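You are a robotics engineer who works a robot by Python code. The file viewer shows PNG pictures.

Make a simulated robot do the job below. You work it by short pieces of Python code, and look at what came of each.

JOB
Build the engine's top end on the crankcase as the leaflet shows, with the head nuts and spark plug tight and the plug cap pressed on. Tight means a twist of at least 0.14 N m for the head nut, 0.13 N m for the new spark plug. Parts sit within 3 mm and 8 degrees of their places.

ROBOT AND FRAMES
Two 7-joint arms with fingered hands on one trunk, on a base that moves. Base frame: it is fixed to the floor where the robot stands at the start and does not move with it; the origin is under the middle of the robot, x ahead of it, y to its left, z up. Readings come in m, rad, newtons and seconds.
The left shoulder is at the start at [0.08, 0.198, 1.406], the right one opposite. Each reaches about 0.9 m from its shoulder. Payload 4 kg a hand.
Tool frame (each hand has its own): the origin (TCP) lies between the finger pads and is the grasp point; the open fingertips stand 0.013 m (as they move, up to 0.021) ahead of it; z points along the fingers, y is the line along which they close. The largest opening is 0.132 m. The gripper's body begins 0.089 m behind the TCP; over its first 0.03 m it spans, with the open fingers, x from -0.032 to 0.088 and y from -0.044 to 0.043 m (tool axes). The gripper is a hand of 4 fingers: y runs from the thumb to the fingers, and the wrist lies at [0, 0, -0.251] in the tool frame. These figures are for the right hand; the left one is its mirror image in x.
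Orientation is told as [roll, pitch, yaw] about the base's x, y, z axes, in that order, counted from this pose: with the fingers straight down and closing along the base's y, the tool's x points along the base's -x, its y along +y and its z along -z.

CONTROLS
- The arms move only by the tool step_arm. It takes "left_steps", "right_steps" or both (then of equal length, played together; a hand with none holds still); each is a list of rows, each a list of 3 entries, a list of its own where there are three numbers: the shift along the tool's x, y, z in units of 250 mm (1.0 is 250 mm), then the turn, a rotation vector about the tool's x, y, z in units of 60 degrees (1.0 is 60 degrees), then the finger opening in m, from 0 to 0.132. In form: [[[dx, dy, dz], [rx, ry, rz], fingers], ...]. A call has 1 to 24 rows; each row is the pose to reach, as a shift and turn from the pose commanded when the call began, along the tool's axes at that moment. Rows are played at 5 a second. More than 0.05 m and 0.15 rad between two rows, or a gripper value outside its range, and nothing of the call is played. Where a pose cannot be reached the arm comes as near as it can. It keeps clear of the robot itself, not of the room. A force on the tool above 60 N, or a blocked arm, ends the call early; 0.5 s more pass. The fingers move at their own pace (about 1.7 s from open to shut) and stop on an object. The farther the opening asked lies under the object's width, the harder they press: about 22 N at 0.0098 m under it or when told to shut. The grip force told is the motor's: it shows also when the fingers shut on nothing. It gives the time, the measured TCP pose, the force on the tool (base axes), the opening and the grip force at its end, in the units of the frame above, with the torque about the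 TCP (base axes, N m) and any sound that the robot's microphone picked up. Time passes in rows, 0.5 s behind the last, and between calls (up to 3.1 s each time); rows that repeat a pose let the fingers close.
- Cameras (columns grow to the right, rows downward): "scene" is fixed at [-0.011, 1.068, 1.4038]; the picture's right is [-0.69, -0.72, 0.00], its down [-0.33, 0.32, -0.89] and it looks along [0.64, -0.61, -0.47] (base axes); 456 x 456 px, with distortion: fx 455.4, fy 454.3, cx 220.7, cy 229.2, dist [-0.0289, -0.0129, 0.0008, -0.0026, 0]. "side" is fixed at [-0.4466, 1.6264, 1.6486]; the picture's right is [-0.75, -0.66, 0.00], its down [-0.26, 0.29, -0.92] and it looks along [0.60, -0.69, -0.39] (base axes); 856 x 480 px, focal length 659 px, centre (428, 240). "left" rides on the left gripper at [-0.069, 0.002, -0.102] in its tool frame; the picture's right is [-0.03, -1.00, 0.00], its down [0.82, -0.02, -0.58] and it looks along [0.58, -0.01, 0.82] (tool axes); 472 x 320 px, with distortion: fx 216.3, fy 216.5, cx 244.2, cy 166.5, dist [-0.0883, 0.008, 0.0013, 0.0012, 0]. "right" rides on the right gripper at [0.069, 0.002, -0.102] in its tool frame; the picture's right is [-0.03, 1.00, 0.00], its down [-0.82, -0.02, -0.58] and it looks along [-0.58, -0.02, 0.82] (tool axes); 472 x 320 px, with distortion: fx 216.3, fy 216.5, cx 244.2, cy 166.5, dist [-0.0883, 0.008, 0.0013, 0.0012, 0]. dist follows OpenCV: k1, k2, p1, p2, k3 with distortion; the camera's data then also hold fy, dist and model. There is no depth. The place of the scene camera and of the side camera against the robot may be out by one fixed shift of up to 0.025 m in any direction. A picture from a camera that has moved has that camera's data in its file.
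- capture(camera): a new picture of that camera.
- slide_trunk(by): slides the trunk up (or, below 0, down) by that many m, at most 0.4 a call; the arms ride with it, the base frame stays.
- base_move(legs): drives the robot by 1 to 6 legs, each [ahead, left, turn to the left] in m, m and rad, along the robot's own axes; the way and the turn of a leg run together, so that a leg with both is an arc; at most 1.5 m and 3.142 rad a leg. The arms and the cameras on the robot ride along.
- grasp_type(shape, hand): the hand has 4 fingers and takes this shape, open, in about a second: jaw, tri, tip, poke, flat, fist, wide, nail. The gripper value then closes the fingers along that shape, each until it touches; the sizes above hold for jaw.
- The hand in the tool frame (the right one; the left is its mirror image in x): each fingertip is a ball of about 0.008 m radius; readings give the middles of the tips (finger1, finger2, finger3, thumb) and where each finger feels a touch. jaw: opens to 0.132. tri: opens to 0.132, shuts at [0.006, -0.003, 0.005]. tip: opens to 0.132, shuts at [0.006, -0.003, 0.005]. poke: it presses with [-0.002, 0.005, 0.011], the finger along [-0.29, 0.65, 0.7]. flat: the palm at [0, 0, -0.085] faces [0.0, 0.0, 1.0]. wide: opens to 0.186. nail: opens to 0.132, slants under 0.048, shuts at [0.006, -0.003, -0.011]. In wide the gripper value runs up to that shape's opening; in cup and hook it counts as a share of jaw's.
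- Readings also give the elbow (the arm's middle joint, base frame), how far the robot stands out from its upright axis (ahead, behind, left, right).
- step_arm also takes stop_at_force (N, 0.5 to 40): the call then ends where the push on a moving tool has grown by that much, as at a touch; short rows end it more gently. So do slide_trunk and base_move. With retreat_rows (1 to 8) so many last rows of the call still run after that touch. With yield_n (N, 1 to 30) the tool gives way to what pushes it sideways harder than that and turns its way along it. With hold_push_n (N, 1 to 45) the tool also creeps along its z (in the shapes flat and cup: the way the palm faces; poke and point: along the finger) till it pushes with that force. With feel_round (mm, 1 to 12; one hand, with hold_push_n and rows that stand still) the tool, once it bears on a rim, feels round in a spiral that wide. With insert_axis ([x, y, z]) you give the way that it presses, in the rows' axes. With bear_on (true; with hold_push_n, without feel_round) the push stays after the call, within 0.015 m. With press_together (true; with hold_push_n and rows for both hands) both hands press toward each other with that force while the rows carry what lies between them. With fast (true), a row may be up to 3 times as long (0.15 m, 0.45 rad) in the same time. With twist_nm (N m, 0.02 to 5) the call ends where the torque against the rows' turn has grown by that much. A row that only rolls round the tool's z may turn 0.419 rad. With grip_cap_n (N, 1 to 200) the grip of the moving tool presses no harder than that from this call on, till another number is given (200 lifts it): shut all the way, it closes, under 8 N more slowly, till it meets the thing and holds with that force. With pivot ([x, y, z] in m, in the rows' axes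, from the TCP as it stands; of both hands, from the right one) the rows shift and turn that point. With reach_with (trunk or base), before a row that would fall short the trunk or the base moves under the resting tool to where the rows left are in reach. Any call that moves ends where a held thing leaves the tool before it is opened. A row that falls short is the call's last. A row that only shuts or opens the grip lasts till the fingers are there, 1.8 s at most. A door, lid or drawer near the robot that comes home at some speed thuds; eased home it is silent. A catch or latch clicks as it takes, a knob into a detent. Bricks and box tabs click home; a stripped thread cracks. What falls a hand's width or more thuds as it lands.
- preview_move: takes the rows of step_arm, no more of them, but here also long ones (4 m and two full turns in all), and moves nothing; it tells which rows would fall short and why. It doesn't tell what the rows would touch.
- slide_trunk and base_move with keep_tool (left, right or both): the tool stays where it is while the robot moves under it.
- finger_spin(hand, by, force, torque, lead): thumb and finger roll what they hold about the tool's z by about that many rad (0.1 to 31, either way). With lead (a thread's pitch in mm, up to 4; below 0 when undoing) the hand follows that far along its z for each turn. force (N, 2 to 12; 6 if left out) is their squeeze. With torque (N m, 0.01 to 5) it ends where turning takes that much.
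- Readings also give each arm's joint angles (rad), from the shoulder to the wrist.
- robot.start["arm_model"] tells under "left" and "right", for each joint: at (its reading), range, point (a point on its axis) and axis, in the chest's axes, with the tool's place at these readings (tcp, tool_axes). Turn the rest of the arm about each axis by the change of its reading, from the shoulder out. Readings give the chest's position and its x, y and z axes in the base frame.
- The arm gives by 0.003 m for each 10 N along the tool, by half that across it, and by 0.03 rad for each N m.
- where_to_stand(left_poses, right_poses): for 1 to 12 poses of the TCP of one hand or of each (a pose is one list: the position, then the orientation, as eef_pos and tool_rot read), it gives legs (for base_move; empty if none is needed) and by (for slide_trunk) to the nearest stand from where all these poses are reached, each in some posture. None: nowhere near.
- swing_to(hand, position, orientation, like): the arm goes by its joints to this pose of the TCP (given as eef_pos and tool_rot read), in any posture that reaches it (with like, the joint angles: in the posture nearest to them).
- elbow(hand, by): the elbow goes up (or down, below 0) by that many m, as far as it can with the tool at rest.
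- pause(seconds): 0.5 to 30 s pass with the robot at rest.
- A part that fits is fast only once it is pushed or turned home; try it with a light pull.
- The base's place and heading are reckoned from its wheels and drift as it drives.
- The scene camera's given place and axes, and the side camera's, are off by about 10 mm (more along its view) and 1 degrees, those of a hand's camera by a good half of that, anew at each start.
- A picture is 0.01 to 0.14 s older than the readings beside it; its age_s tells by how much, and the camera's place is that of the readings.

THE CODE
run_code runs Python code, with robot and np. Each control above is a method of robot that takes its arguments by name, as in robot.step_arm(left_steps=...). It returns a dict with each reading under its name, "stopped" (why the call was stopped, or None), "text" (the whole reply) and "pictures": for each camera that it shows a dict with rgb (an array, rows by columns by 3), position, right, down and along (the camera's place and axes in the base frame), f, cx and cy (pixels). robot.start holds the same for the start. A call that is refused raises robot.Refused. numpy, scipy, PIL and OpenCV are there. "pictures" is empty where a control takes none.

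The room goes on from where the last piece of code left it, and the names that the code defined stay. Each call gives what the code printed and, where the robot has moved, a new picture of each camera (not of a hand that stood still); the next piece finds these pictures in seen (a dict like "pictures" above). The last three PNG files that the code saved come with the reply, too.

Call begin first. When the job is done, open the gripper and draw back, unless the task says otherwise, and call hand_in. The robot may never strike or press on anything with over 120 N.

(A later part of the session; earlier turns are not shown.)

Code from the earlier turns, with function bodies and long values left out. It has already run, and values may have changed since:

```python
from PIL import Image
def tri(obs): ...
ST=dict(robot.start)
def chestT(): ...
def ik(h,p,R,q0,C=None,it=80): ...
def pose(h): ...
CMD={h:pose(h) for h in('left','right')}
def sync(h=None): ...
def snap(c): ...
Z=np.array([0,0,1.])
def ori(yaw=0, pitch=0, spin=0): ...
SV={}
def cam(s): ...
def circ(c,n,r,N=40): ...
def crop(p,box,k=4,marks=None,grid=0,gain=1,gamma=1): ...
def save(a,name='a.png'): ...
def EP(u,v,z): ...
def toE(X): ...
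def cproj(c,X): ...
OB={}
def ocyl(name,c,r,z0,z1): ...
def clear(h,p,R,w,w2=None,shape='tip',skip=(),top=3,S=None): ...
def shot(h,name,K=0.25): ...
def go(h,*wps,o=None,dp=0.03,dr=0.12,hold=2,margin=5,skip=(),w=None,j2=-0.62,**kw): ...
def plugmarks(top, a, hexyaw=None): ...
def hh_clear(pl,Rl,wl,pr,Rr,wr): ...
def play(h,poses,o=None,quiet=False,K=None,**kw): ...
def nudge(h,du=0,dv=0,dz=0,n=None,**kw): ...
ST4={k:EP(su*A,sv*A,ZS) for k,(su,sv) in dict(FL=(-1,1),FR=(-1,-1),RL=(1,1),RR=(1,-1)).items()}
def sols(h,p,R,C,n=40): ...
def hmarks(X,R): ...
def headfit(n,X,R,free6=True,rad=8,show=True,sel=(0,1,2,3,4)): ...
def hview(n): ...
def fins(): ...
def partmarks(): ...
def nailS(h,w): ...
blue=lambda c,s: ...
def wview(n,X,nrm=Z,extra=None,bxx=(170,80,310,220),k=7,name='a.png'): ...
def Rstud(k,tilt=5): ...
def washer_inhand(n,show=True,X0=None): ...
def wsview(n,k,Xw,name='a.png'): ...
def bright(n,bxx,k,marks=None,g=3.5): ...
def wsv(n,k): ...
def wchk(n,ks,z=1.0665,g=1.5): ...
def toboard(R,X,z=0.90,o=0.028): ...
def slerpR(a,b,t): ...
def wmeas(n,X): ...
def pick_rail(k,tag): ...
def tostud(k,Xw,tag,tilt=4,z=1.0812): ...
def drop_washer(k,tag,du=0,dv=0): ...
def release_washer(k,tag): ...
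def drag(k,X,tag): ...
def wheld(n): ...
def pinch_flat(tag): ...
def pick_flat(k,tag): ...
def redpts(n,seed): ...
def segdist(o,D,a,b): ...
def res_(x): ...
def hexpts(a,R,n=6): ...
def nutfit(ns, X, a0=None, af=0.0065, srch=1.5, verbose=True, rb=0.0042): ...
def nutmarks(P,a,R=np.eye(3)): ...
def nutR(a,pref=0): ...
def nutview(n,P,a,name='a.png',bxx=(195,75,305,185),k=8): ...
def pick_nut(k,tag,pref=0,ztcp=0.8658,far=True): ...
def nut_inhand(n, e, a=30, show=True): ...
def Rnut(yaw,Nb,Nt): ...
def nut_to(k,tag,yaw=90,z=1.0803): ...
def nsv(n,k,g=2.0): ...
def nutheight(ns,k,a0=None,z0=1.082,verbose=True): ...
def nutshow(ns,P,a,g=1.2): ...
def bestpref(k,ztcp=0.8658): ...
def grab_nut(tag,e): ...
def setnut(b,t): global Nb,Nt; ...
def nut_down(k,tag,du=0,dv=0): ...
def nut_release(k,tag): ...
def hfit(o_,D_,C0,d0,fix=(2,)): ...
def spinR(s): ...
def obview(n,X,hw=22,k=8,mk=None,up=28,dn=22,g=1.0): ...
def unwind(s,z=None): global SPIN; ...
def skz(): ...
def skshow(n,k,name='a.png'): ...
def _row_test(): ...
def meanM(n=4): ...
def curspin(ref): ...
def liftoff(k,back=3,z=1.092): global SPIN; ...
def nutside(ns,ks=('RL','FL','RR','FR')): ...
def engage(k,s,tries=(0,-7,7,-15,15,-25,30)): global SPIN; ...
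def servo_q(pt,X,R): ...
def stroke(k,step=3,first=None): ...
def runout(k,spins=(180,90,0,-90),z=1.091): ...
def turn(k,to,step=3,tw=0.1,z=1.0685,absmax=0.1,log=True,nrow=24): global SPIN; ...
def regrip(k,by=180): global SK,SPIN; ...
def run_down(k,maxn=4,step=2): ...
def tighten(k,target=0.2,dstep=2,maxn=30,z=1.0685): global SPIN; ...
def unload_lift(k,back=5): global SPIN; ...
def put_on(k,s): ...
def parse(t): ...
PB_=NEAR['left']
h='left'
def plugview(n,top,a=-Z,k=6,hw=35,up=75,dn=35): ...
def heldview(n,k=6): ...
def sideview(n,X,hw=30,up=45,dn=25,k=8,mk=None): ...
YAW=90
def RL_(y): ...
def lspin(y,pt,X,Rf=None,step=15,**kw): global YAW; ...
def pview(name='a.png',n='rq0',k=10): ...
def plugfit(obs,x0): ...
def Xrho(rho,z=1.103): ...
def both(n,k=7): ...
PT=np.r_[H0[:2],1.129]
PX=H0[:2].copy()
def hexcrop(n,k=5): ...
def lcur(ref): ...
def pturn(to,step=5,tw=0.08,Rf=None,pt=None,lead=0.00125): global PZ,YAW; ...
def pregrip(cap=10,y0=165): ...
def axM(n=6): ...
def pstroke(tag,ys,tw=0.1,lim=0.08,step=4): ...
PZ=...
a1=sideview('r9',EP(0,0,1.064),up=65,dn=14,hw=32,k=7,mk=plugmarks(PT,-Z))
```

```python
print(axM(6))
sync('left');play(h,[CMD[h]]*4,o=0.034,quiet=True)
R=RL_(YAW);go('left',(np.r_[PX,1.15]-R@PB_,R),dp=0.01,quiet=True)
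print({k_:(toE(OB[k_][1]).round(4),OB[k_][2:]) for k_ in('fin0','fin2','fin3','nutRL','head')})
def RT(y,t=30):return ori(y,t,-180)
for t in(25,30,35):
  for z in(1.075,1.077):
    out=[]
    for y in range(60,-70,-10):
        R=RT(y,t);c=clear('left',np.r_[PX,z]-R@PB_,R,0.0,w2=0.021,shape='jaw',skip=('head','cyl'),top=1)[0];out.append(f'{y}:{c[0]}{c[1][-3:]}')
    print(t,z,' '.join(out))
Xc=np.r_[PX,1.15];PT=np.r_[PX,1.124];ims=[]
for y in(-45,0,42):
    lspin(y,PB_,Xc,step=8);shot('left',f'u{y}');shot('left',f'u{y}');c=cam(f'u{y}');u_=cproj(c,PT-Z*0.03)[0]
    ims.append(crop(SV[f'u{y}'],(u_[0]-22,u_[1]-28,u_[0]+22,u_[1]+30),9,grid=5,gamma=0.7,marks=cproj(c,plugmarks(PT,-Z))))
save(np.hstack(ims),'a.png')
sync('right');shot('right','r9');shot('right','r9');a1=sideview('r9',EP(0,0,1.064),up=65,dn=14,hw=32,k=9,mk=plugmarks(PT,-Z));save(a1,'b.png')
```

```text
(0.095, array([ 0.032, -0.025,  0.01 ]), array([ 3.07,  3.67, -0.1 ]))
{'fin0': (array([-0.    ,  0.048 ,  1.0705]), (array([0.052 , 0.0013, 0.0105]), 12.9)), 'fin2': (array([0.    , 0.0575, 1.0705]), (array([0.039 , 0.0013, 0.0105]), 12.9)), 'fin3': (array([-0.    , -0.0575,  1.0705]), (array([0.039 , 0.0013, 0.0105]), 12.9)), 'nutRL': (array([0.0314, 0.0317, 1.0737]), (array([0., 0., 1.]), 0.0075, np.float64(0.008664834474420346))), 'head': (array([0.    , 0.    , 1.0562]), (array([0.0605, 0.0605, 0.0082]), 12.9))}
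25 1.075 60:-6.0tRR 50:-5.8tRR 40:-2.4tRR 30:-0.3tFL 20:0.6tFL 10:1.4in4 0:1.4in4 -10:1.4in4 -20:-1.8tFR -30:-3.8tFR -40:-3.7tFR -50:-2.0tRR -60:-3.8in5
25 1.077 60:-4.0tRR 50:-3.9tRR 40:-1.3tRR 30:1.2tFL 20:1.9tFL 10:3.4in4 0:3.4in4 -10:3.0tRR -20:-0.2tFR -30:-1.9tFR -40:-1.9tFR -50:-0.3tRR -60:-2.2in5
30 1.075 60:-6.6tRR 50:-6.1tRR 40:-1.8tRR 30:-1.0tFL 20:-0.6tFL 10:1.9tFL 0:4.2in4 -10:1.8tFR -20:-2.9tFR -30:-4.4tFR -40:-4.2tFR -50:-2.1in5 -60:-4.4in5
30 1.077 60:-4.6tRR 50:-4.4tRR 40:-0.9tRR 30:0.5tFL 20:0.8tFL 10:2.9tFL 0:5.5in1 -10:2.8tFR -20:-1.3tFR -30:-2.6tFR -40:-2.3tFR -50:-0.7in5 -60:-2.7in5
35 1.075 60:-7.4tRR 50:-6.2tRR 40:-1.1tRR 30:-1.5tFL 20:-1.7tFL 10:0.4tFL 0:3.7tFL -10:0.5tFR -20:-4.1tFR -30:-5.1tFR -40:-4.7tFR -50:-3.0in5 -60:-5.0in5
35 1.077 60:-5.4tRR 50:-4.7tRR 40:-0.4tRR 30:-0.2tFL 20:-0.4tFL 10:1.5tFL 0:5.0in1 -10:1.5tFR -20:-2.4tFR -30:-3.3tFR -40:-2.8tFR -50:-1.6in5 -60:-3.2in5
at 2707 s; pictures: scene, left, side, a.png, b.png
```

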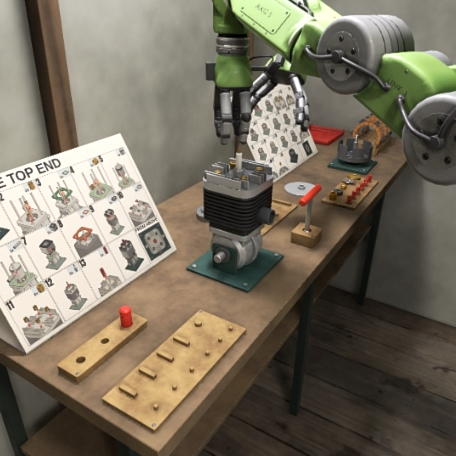

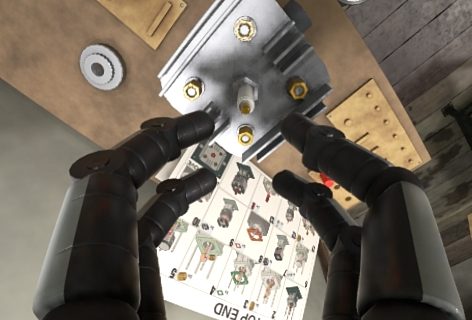

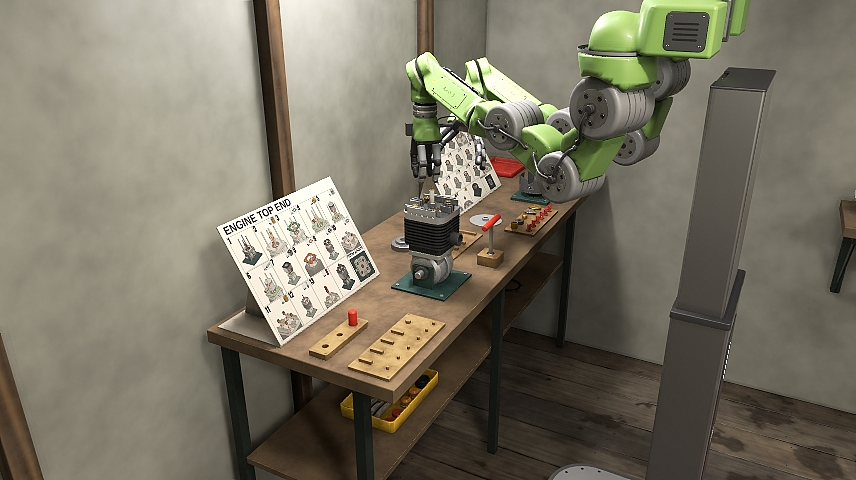

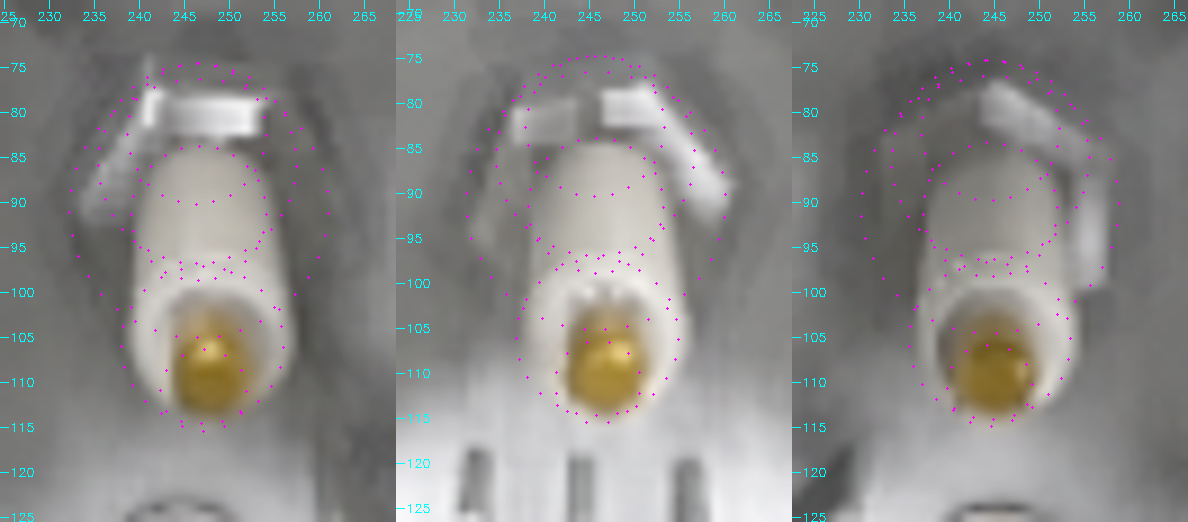

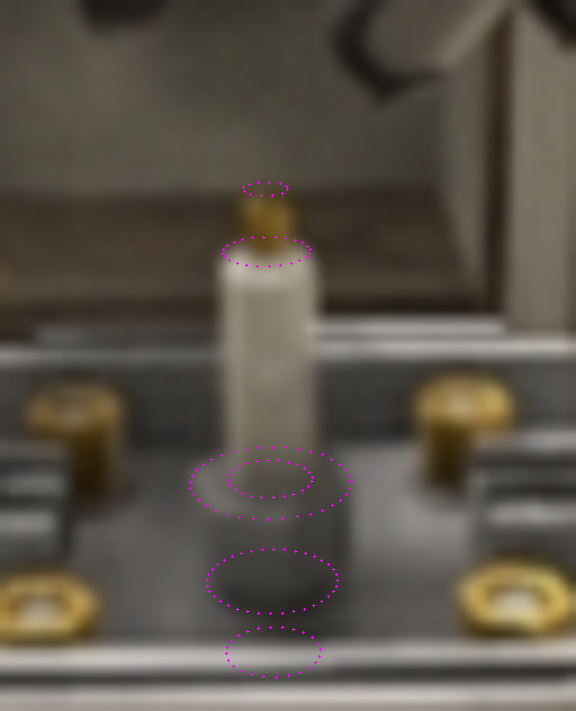

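```python
for k_ in('RL','FL','RR','FR'):ocyl('nut'+k_,ST4[k_],0.0075,1.065,1.0795)
for t in(28,32):
  for w_ in(0.021,0.031):
    out=[]
    for y in range(45,-50,-8):
        R=RT(y,t);c=clear('left',np.r_[PX,1.0752]-R@PB_,R,0.0 if w_<0.03 else w_,w2=w_,shape='jaw',skip=('head','cyl'),top=1)[0];out.append(f'{y}:{c[0]}{c[1][-3:]}')
    print(t,w_,' '.join(out))
q=np.array(ST['left_joint angles'])
for y in(40,20,0,-20,-40):
    R=RT(y);p=np.r_[PX,1.0752]-R@PB_;q,e=ik('left',p,R,q,chestT());print(y,q.round(2),round(e,4),hh_clear(p,R,0.03,*pose('right'),0.132))
```

```text
28 0.021 45:0.9tRR 37:3.4in4 29:3.3in4 21:3.3in4 13:3.3in4 5:3.3in4 -3:3.3in4 -11:3.3in4 -19:1.3tFR -27:0.0tFR -35:-0.7tFR -43:0.0tFR
28 0.031 45:-1.6tRR 37:0.8tFL 29:1.1tFL 21:1.9in1 13:1.5in1 5:1.6in1 -3:2.2in1 -11:3.5in1 -19:0.8tFR -27:-1.6tFR -35:-3.0tFR -43:-2.6tFR
32 0.021 45:0.7tRR 37:3.0in5 29:3.8tFL 21:3.8in1 13:3.5in1 5:3.8in1 -3:4.7in1 -11:3.1tFR -19:0.4tFR -27:-0.6tFR -35:-1.0tFR -43:-0.0tFR
32 0.031 45:-1.6tRR 37:0.6tFL 29:0.6tFL 21:1.3in1 13:0.9in1 5:1.1in1 -3:1.9in1 -11:3.3in1 -19:0.1tFR -27:-2.2tFR -35:-3.3tFR -43:-2.7tFR
40 [-0.61  0.13  1.16  0.63  0.25 -2.19  0.4 ] 0.0 25.8
20 [-0.58 -0.03  1.2   0.82  0.26 -2.04 -0.04] 0.0 50.4
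0 [-0.51 -0.14  1.22  0.96  0.36 -1.92 -0.47] 0.0 66.1
-20 [-0.43 -0.18  1.22  1.03  0.54 -1.87 -0.88] 0.0 81.6
-40 [-0.33 -0.16  1.2   1.02  0.78 -1.9  -1.26] 0.0 77.1
at 2707 s; pictures: none, as the robot has not moved
```

```python
sync('right');go('right',(EP(0,-0.15,1.15),ori(90,35,0)),quiet=True)
def RT(y,t=29):return ori(y,t,-180)
YAW=34;R=RT(YAW);PZ=1.0752
ocyl('plugI',PX,0.006,1.079,1.115);ocyl('plugT',PX,0.003,1.115,1.124);ocyl('plugH',PX,0.012,1.064,1.079)
go('left',(np.r_[PX,1.145]-R@PB_,R),o=0.030,quiet=True)
servo_q(PB_,np.r_[PX,1.14],R)
go('left',(np.r_[PX,1.095]-R@PB_,R),dp=0.006,quiet=True,margin=4,stop_at_force=2)
servo_q(PB_,np.r_[PX,1.092],R);shot(h,'x0')
c=cam('x0');u_=cproj(c,np.r_[PX,1.08])[0];save(crop(SV['x0'],(u_[0]-70,u_[1]-40,u_[0]+70,u_[1]+90),6,gamma=0.7,marks=cproj(c,plugmarks(np.r_[PX,1.123],-Z))),'a.png')
```

```text
at 2715 s; pictures: scene, right, left, side, a.png
```

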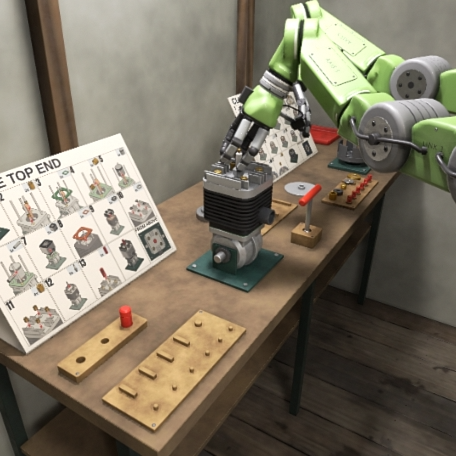

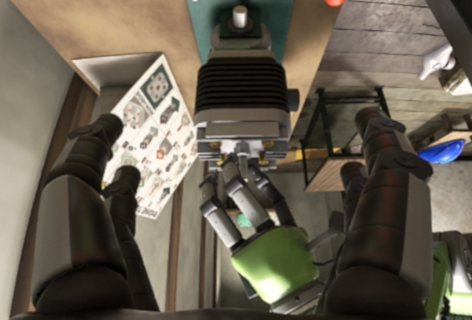

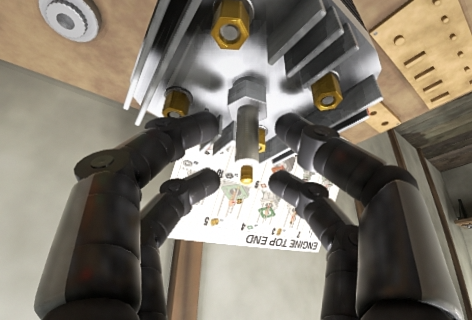

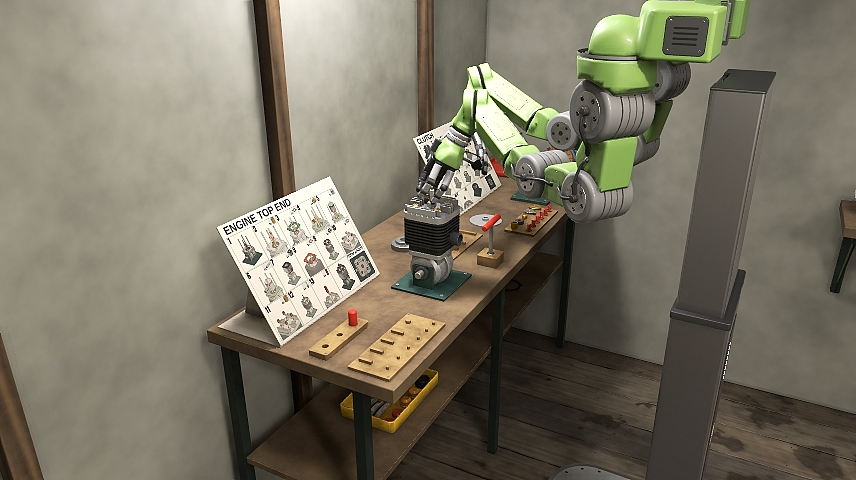

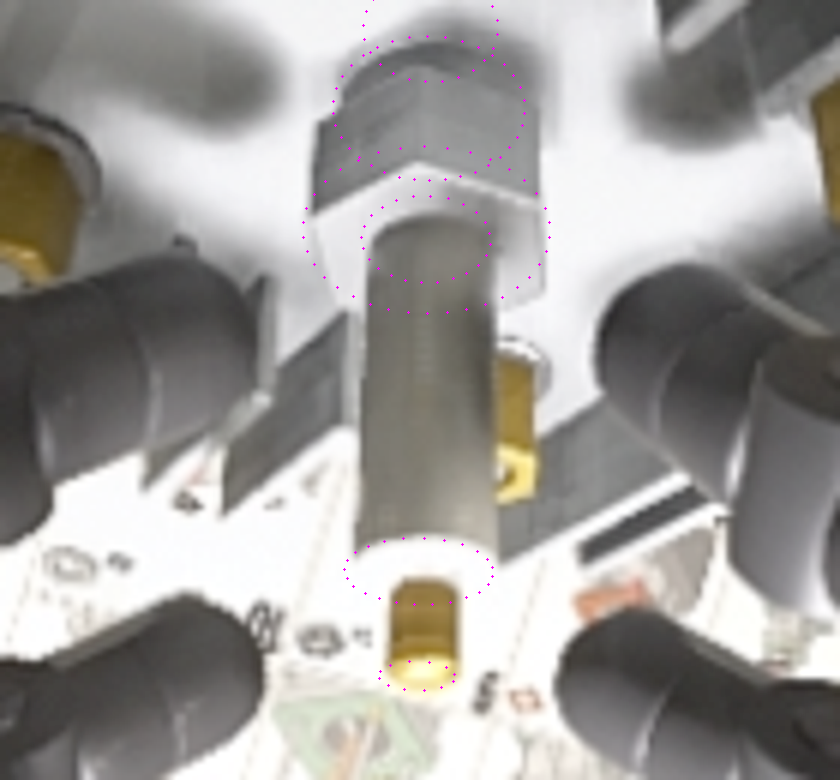

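```python
PZ=1.0760
r=go('left',(np.r_[PX,PZ+0.001]-R@PB_,R),dp=0.0015,quiet=True,margin=None,stop_at_force=2);print(r['stopped'])
servo_q(PB_,np.r_[PX,PZ],R);shot(h,'x1');print('base',axM(6),ST.get('left_touch') if 'left_touch' in r else None)
r=play(h,[CMD[h]]*7,o=0.0,grip_cap_n=200);shot(h,'x2',K=0);print(axM(6))
def hexcrop2(n,k=5): return crop(SV[n],(195,85,300,165),k,gamma=0.7)
save(np.hstack([hexcrop2(n,6) for n in('x1','x2')]),'a.png')
```

```text
None
base (0.007, array([ 0.007, -0.007,  0.005]), array([-0.04,  0.16, -0.06])) None
L t=2724.8 p=[0.598  0.4304 1.0884] rpy=[  -0.1   29.  -133. ] F=[-0.83, 0.25, -0.14] M=[0.06, -0.03, 0.06] w=0.0109 g=21.9 dcmd=[-0.3 -0.8 -0.4] q=[-0.6   0.09  1.18  0.68  0.28 -2.18  0.28] cz=1.4075 | left_touch: [[-0.0182, 0.0101, 0.0053], None, None, [-0.0188, -0.0107, 0.0051]] | stops so far: 3, the hardest at 73 N
(0.06, array([ 0.042, -0.028,  0.037]), array([-1.12,  1.46,  0.08]))
at 2728 s; pictures: scene, left, side, a.png
```

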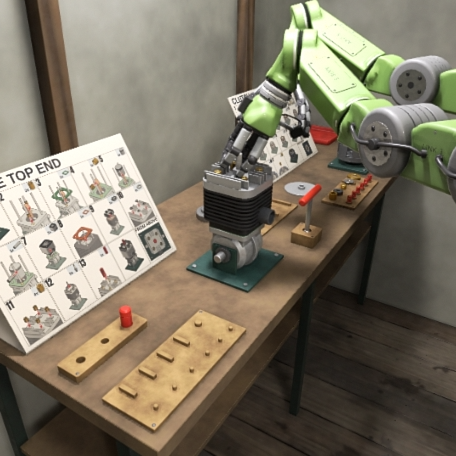

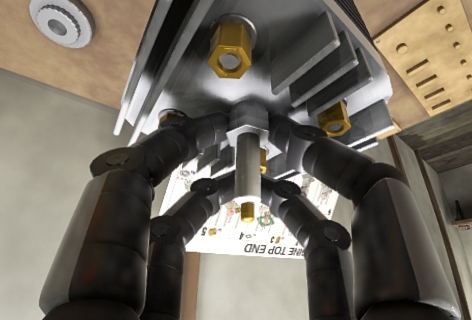

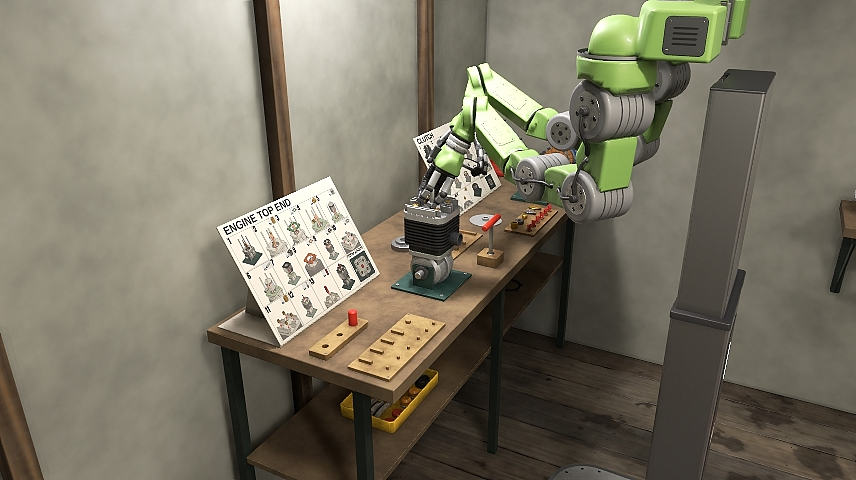

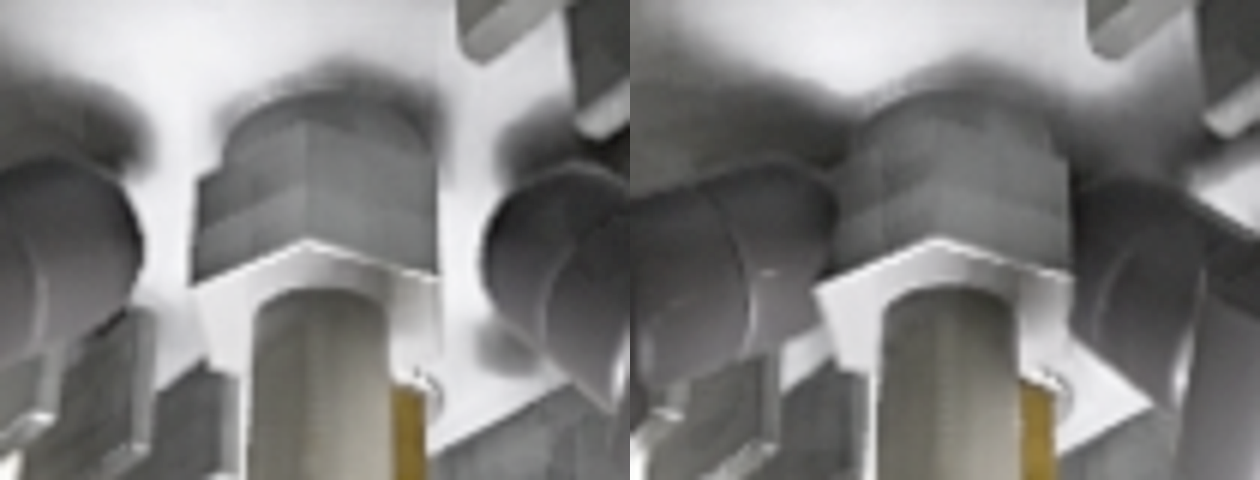

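```python
def ptight(target=0.18,dstep=2.5,ymin=-16,maxn=30):
    global YAW
    log=[]
    for i in range(maxn):
        if YAW-dstep<ymin:print('end of range');break
        YAW-=dstep;R=RT(YAW);r=play('left',[(np.r_[PX,PZ]-R@PB_,R)]*2,quiet=True,K=0);t=r.get('left_touch')
        m=axM(3)
        if m[0]>target-0.025:m2=axM(6);m=(round((m[0]+2*m2[0])/3,3),)+m2[1:]
        log.append((YAW,m[0]));print(YAW,m,t and [None if x is None else x[0] for x in t])
        if any(w in r['text'].lower() for w in('crack','sound','heard')):print(r['text'][-300:]);break
        if m[0]>=target or not(t and t[0] and t[3]):break
    return log
log=ptight(maxn=10);shot(h,'x3',K=0);save(np.hstack([hexcrop2(n,6) for n in('x2','x3')]),'a.png')
```

```text
31.5 (0.098, array([ 0.04 , -0.047,  0.09 ]), array([-0.5 ,  0.42, -1.67])) [-0.019, None, None, -0.0176]
29.0 (0.144, array([ 0.043, -0.05 ,  0.137]), array([ 0.02,  0.69, -0.36])) [-0.0188, None, None, -0.0181]
26.5 (0.149, array([ 0.037, -0.02 ,  0.133]), array([-1.17,  0.71, -0.56])) [-0.019, None, None, -0.0182]
24.0 (0.174, array([ 0.028, -0.025,  0.155]), array([-2.44, -0.66, -0.68])) [-0.0186, None, None, -0.018]
21.5 (0.178, array([ 0.02 , -0.052,  0.178]), array([-0.44, -0.7 , -0.93])) [-0.0187, None, None, -0.0177]
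19.0 (0.203, array([ 0.018, -0.098,  0.227]), array([ 0.76, -1.05, -2.56])) [-0.0193, None, None, -0.0171]
at 2752 s; pictures: scene, left, side, a.png
```

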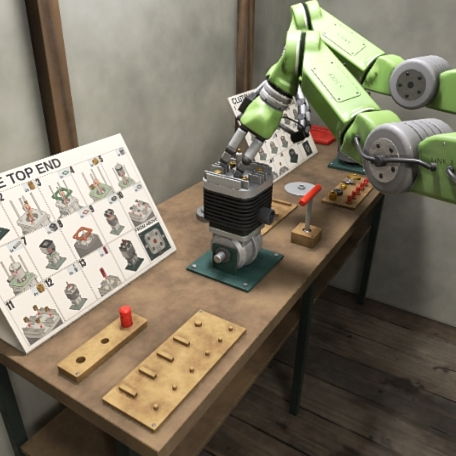

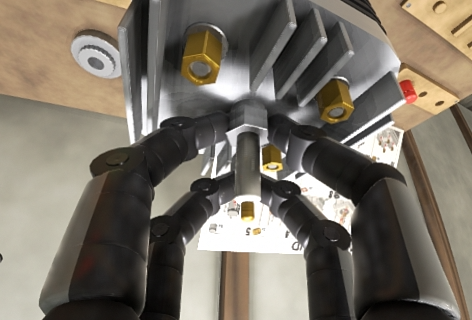

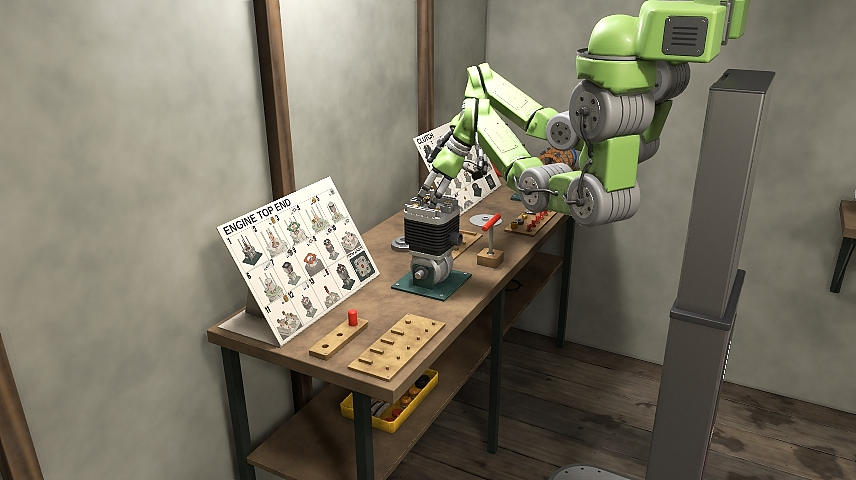

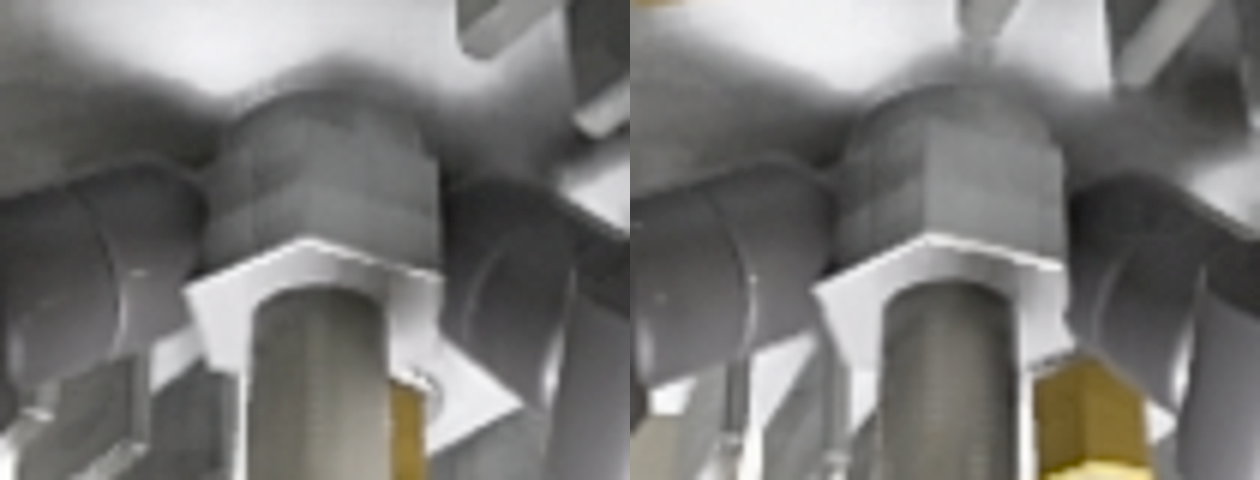

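```python
print(axM(8),ST['left_touch'])
play(h,[CMD[h]]*6,o=0.030,quiet=True);print('open',axM(6));shot(h,'x4',K=0)
R=RT(YAW);r=go('left',(np.r_[PX,1.15]-R@PB_,R),dp=0.005,margin=None,quiet=True,stop_at_force=3);print(r['stopped']);shot(h,'x5')
c=cam('x5');u_=cproj(c,np.r_[PX,1.09])[0];save(np.hstack([crop(SV['x4'],(195,85,300,235),5,gamma=0.7),crop(SV['x5'],(u_[0]-52,max(0,u_[1]-60),u_[0]+53,max(0,u_[1]-60)+150),5,gamma=0.7)]),'a.png')
```

```text
(0.196, array([ 0.019, -0.092,  0.216]), array([ 0.92, -1.29, -2.69])) [[-0.0192, 0.0101, 0.0046], None, None, [-0.0169, -0.0113, 0.0066]]
open (0.0, array([-0.005, -0.002, -0.002]), array([-0.06,  0.13, -0.18]))
None
at 2766 s; pictures: scene, left, side, a.png
```

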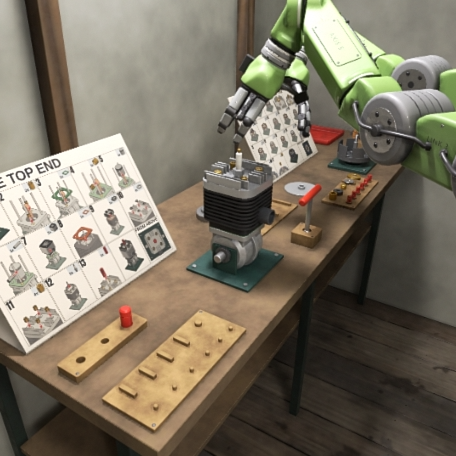

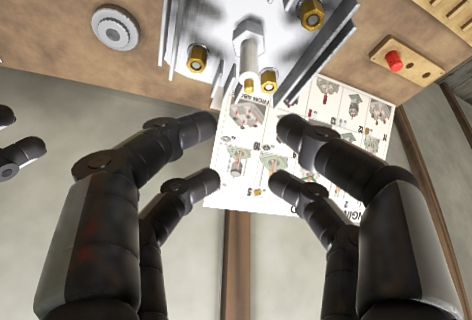

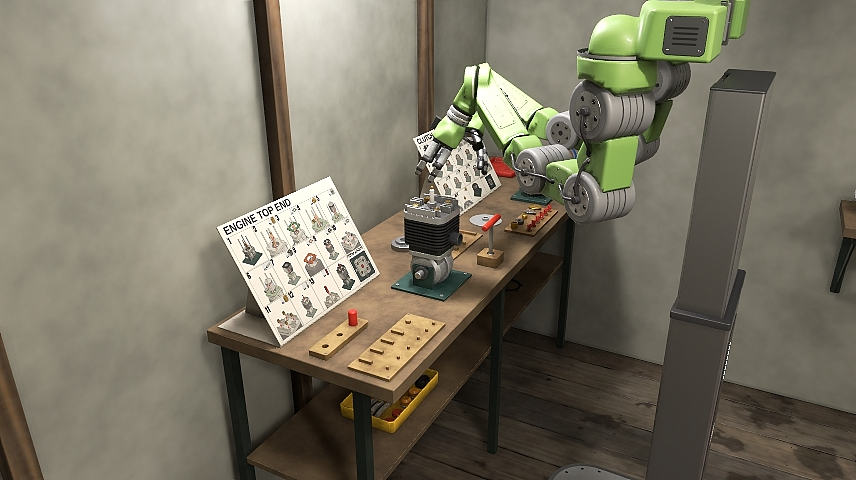

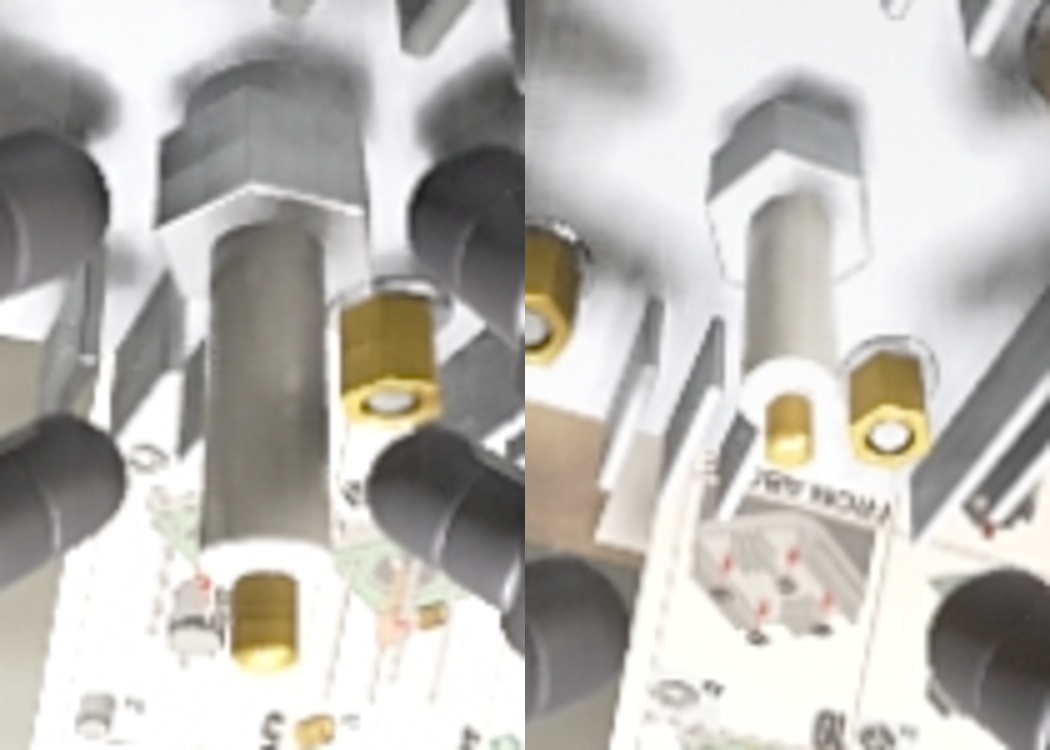

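```python
CP=np.array([0.5725,0.7305,0.899])
Ra=ori(0,25,-180)
go('left',(EP(-0.01,0.12,1.16),ori(10,25,-180)),(EP(0.0,0.24,1.08),Ra),(np.r_[CP[:2],0.95]-Ra@PB_,Ra),o=0.05,quiet=True)
shot(h,'c0');shot(h,'c0');c=cam('c0');u_=cproj(c,CP)[0]
def capmarks(top,a=-Z,L=0.035):return np.r_[circ(top,a,0.0105,28),circ(top+a*L,a,0.0105,28)]
save(crop(SV['c0'],(u_[0]-45,u_[1]-65,u_[0]+45,u_[1]+30),7,marks=cproj(c,capmarks(CP))),'a.png')
save(np.array(Image.fromarray(SV['c0']['rgb'][::-1,::-1].copy()).resize((1416,960),Image.BICUBIC)),'b.png')
```

```text
at 2770 s; pictures: scene, left, side, a.png, b.png
```

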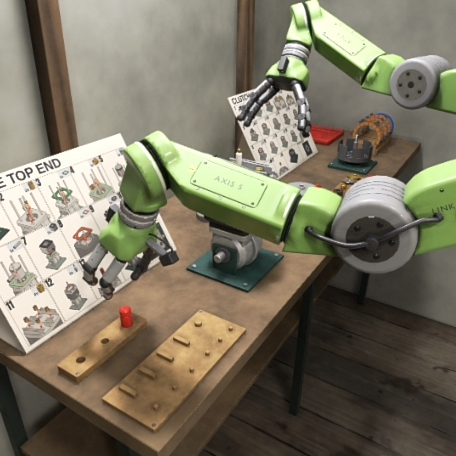

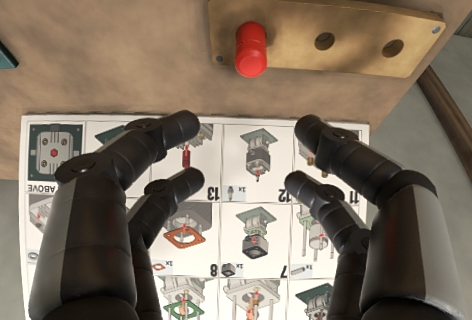

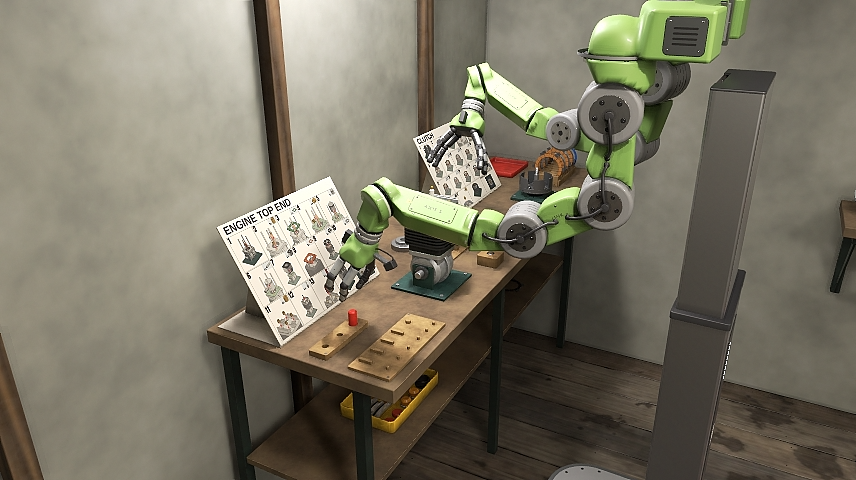

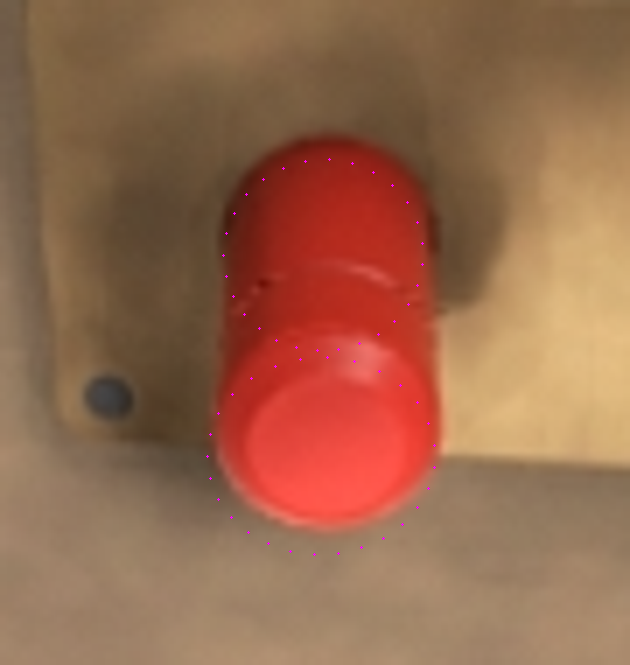

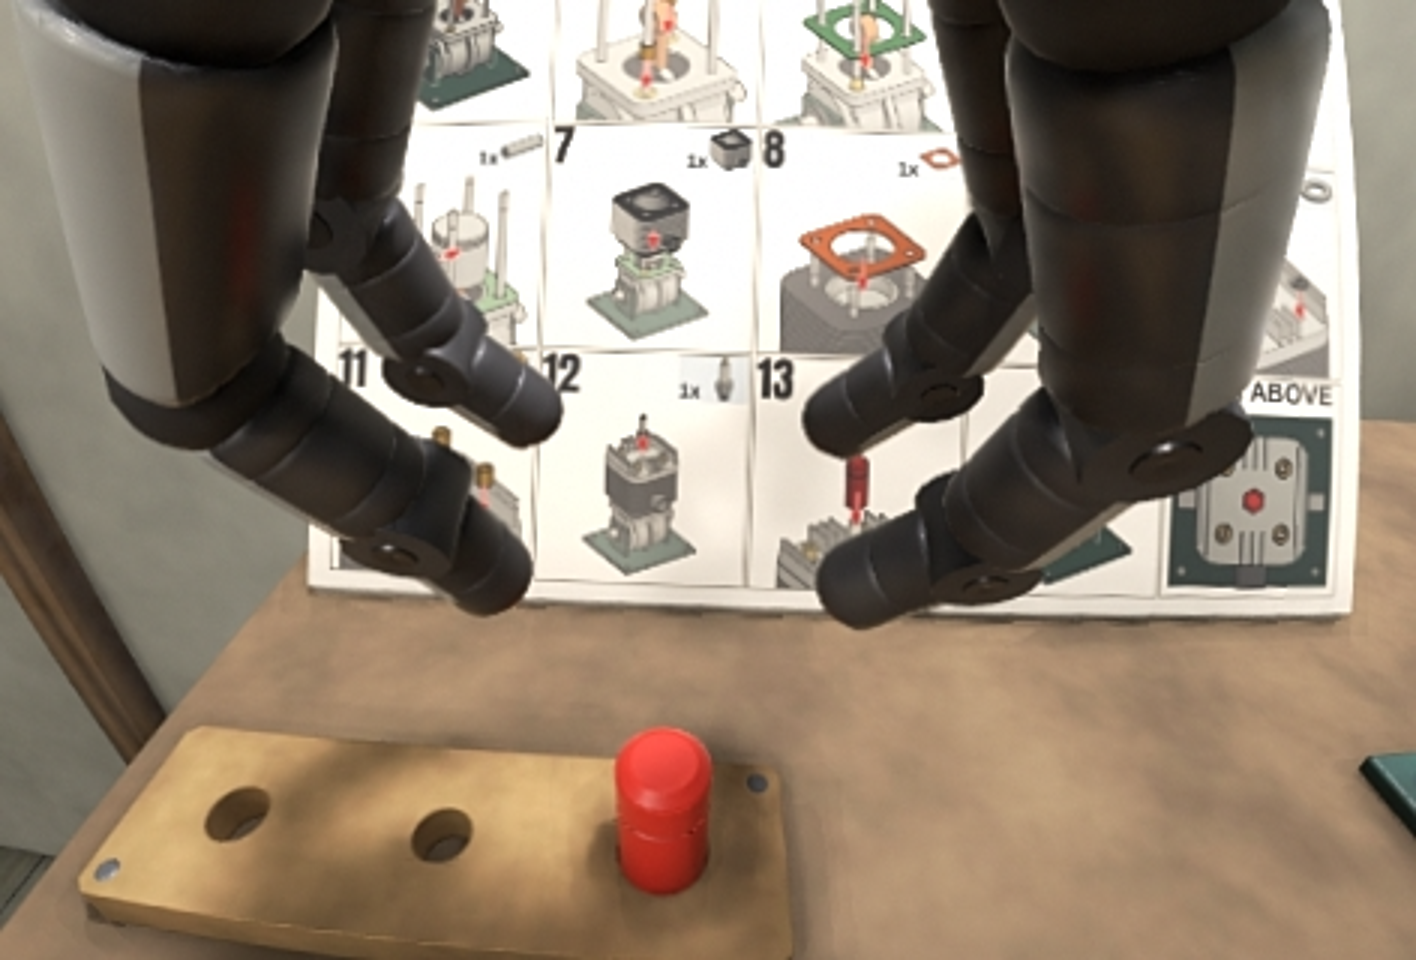

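```python
ims=[]
for n,y in(('c1',0),('c2',90)):
    R=RL_(y);go('left',(np.r_[CP[:2],0.935]-R@PB_,R),quiet=True);shot(h,n);shot(h,n)
for n in('c0','c1','c2'):
    c=cam(n);u_=cproj(c,CP)[0];ims.append(crop(SV[n],(u_[0]-25,u_[1]-50,u_[0]+25,u_[1]+25),8,grid=10,marks=cproj(c,np.r_[capmarks(CP),circ(CP,Z,0.0075,20)])))
save(np.hstack(ims),'a.png')
```

```text
at 2775 s; pictures: scene, left, side, a.png
```

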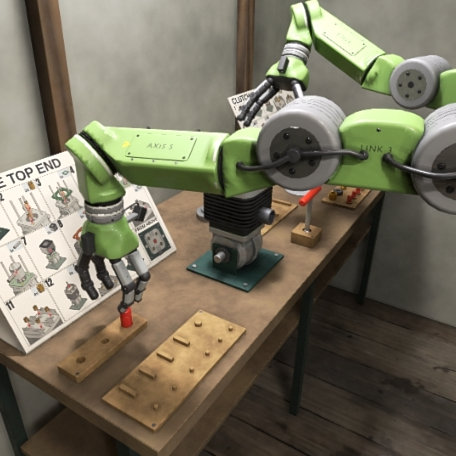

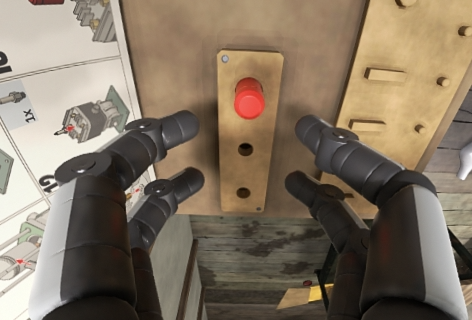

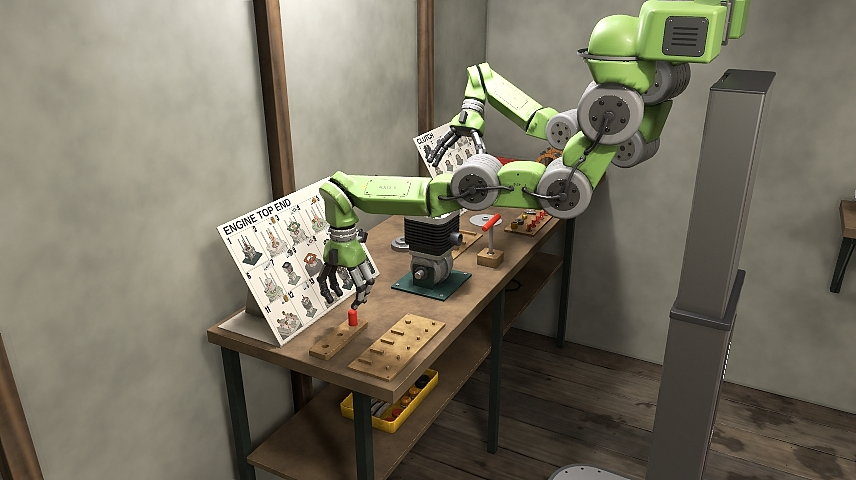

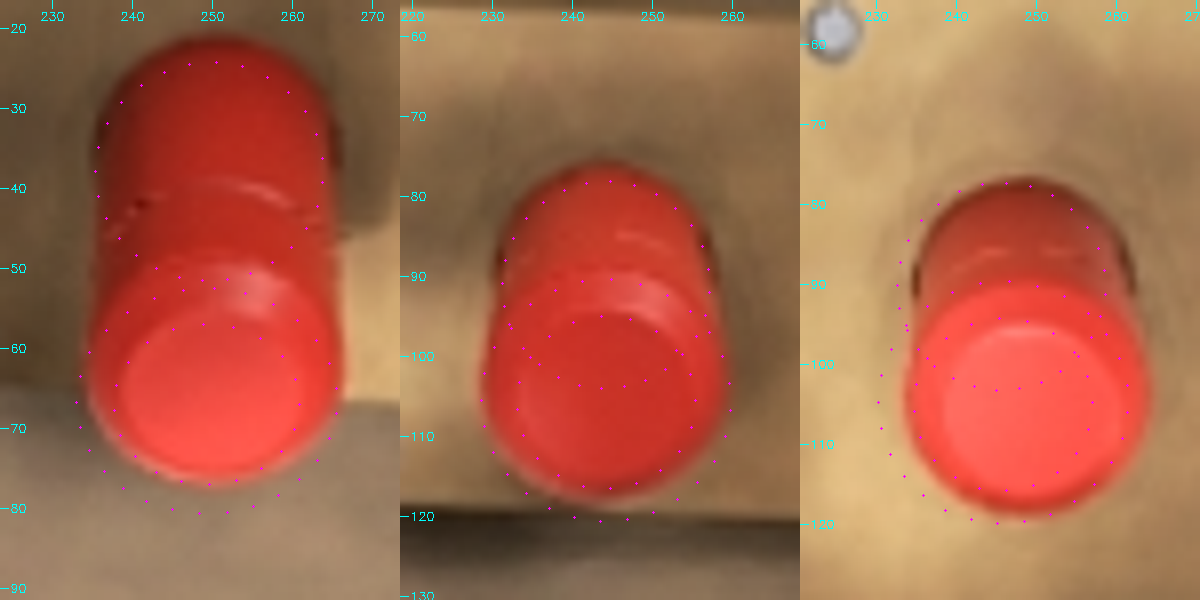

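```python
CP2,e=tri([(cam('c0'),(250.2,65.3)),(cam('c1'),(244.3,105.6)),(cam('c2'),(249.5,106))]);print(CP2,e,toE(CP2)-toE(CP))
R=RL_(90);YAW=90;OB.pop('cap',None)
play(h,[CMD[h]]*2,o=0.04,quiet=True)
servo_q(PB_,np.r_[CP2[:2],0.92],R)
go('left',(np.r_[CP2[:2],0.893]-R@PB_,R),dp=0.004,quiet=True,stop_at_force=2);servo_q(PB_,np.r_[CP2[:2],0.891],R);shot(h,'c3')
c=cam('c3');u_=cproj(c,CP2)[0];p_,R_=c['tp'];print(R_.T@(CP2-p_))
save(crop(SV['c3'],(u_[0]-60,u_[1]-60,u_[0]+60,u_[1]+35),8,grid=10,marks=cproj(c,np.r_[capmarks(CP2,L=0.037),circ(CP2,Z,0.0075,20)])),'a.png')
```

```text
[0.5707 0.7302 0.9002] [0.0006, 0.001, 0.0006] [-0.0019  0.0001  0.0012]
[-0.0179 -0.0001 -0.0037]
at 2782 s; pictures: scene, left, side, a.png
```

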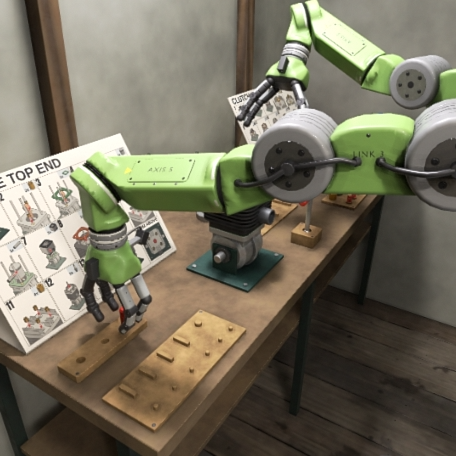

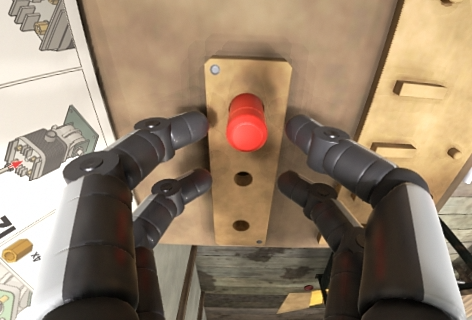

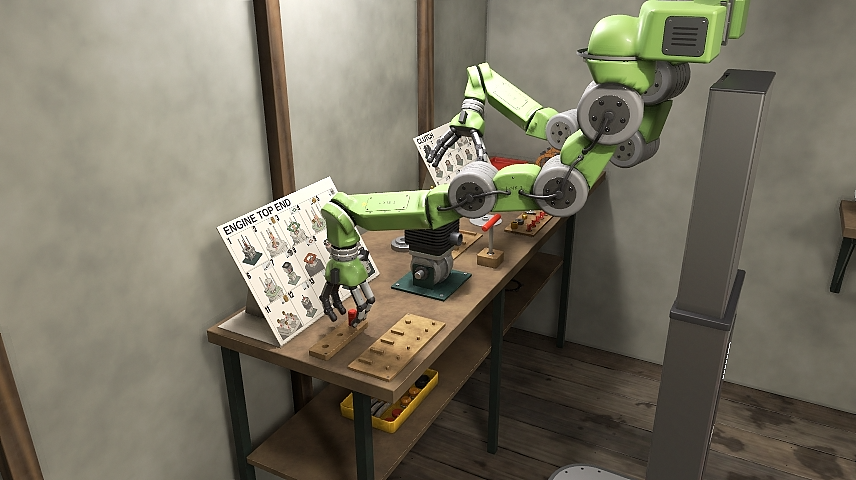

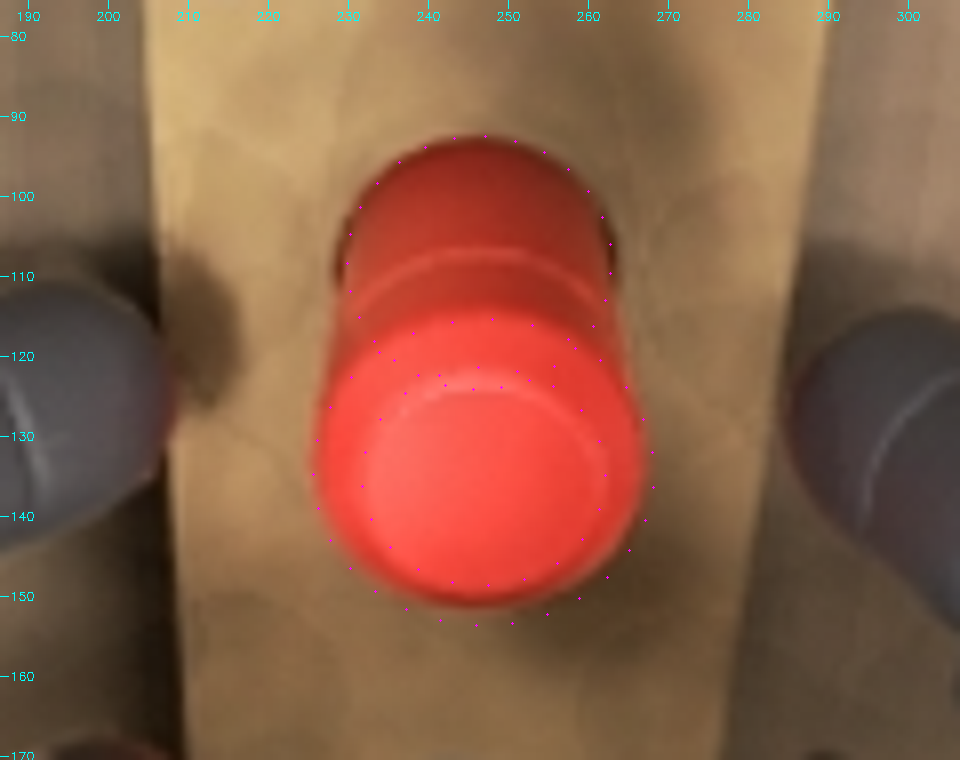

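```python
r=play(h,[CMD[h]]*9,o=0.0,grip_cap_n=9);shot(h,'c4',K=0);t=r.get('left_touch')
if t and t[0] and t[3]:
    r=nudge(h,dz=0.035,n=12,stop_at_force=4);shot(h,'c5')
CT=PB_+np.array([0,0,-0.009])
def capheld(n,k=6):
    c=cam(n);p_,R_=c['tp'];top=p_+R_@CT;u_=cproj(c,top)[0];return crop(SV[n],(u_[0]-45,u_[1]-75,u_[0]+45,u_[1]+30),k,marks=cproj(c,np.r_[capmarks(top,R_[:,2],0.048),circ(top,R_[:,2],0.0075,20)]))
save(np.hstack([capheld('c4'),capheld('c5')]),'a.png')
p=snap('scene');save(crop(p,(85,255,165,345),9),'b.png')
```

```text
L t=2784.7 p=[0.5673 0.7478 0.8964] rpy=[  0.    0.1 -77.2] F=[-0.13, 0.09, 0.23] M=[-0.02, 0.0, 0.01] w=0.0097 g=7.5 dcmd=[ 0.6  0.1 -0.1] q=[ 0.21  0.46  0.75  0.2   0.51 -1.69  0.33] cz=1.408 | left_touch: [[-0.0173, 0.0104, 0.0053], None, None, [-0.0172, -0.01, 0.0048]] | stops so far: 3, the hardest at 73 N
L t=2787.7 p=[0.5664 0.7474 0.9307] rpy=[  0.    0.1 -77.2] F=[-0.16, 0.2, -0.2] M=[-0.01, 0.02, -0.01] w=0.01 g=8.9 dcmd=[-0.3 -0.3 -0.8] q=[ 0.21  0.41  0.89  0.18  0.56 -1.79  0.38] cz=1.408 | left_touch: [[-0.017, 0.0102, 0.005], None, None, [-0.0163, -0.0096, 0.0043]] | stops so far: 3, the hardest at 73 N
at 2788 s; pictures: scene, left, side, a.png, b.png
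```

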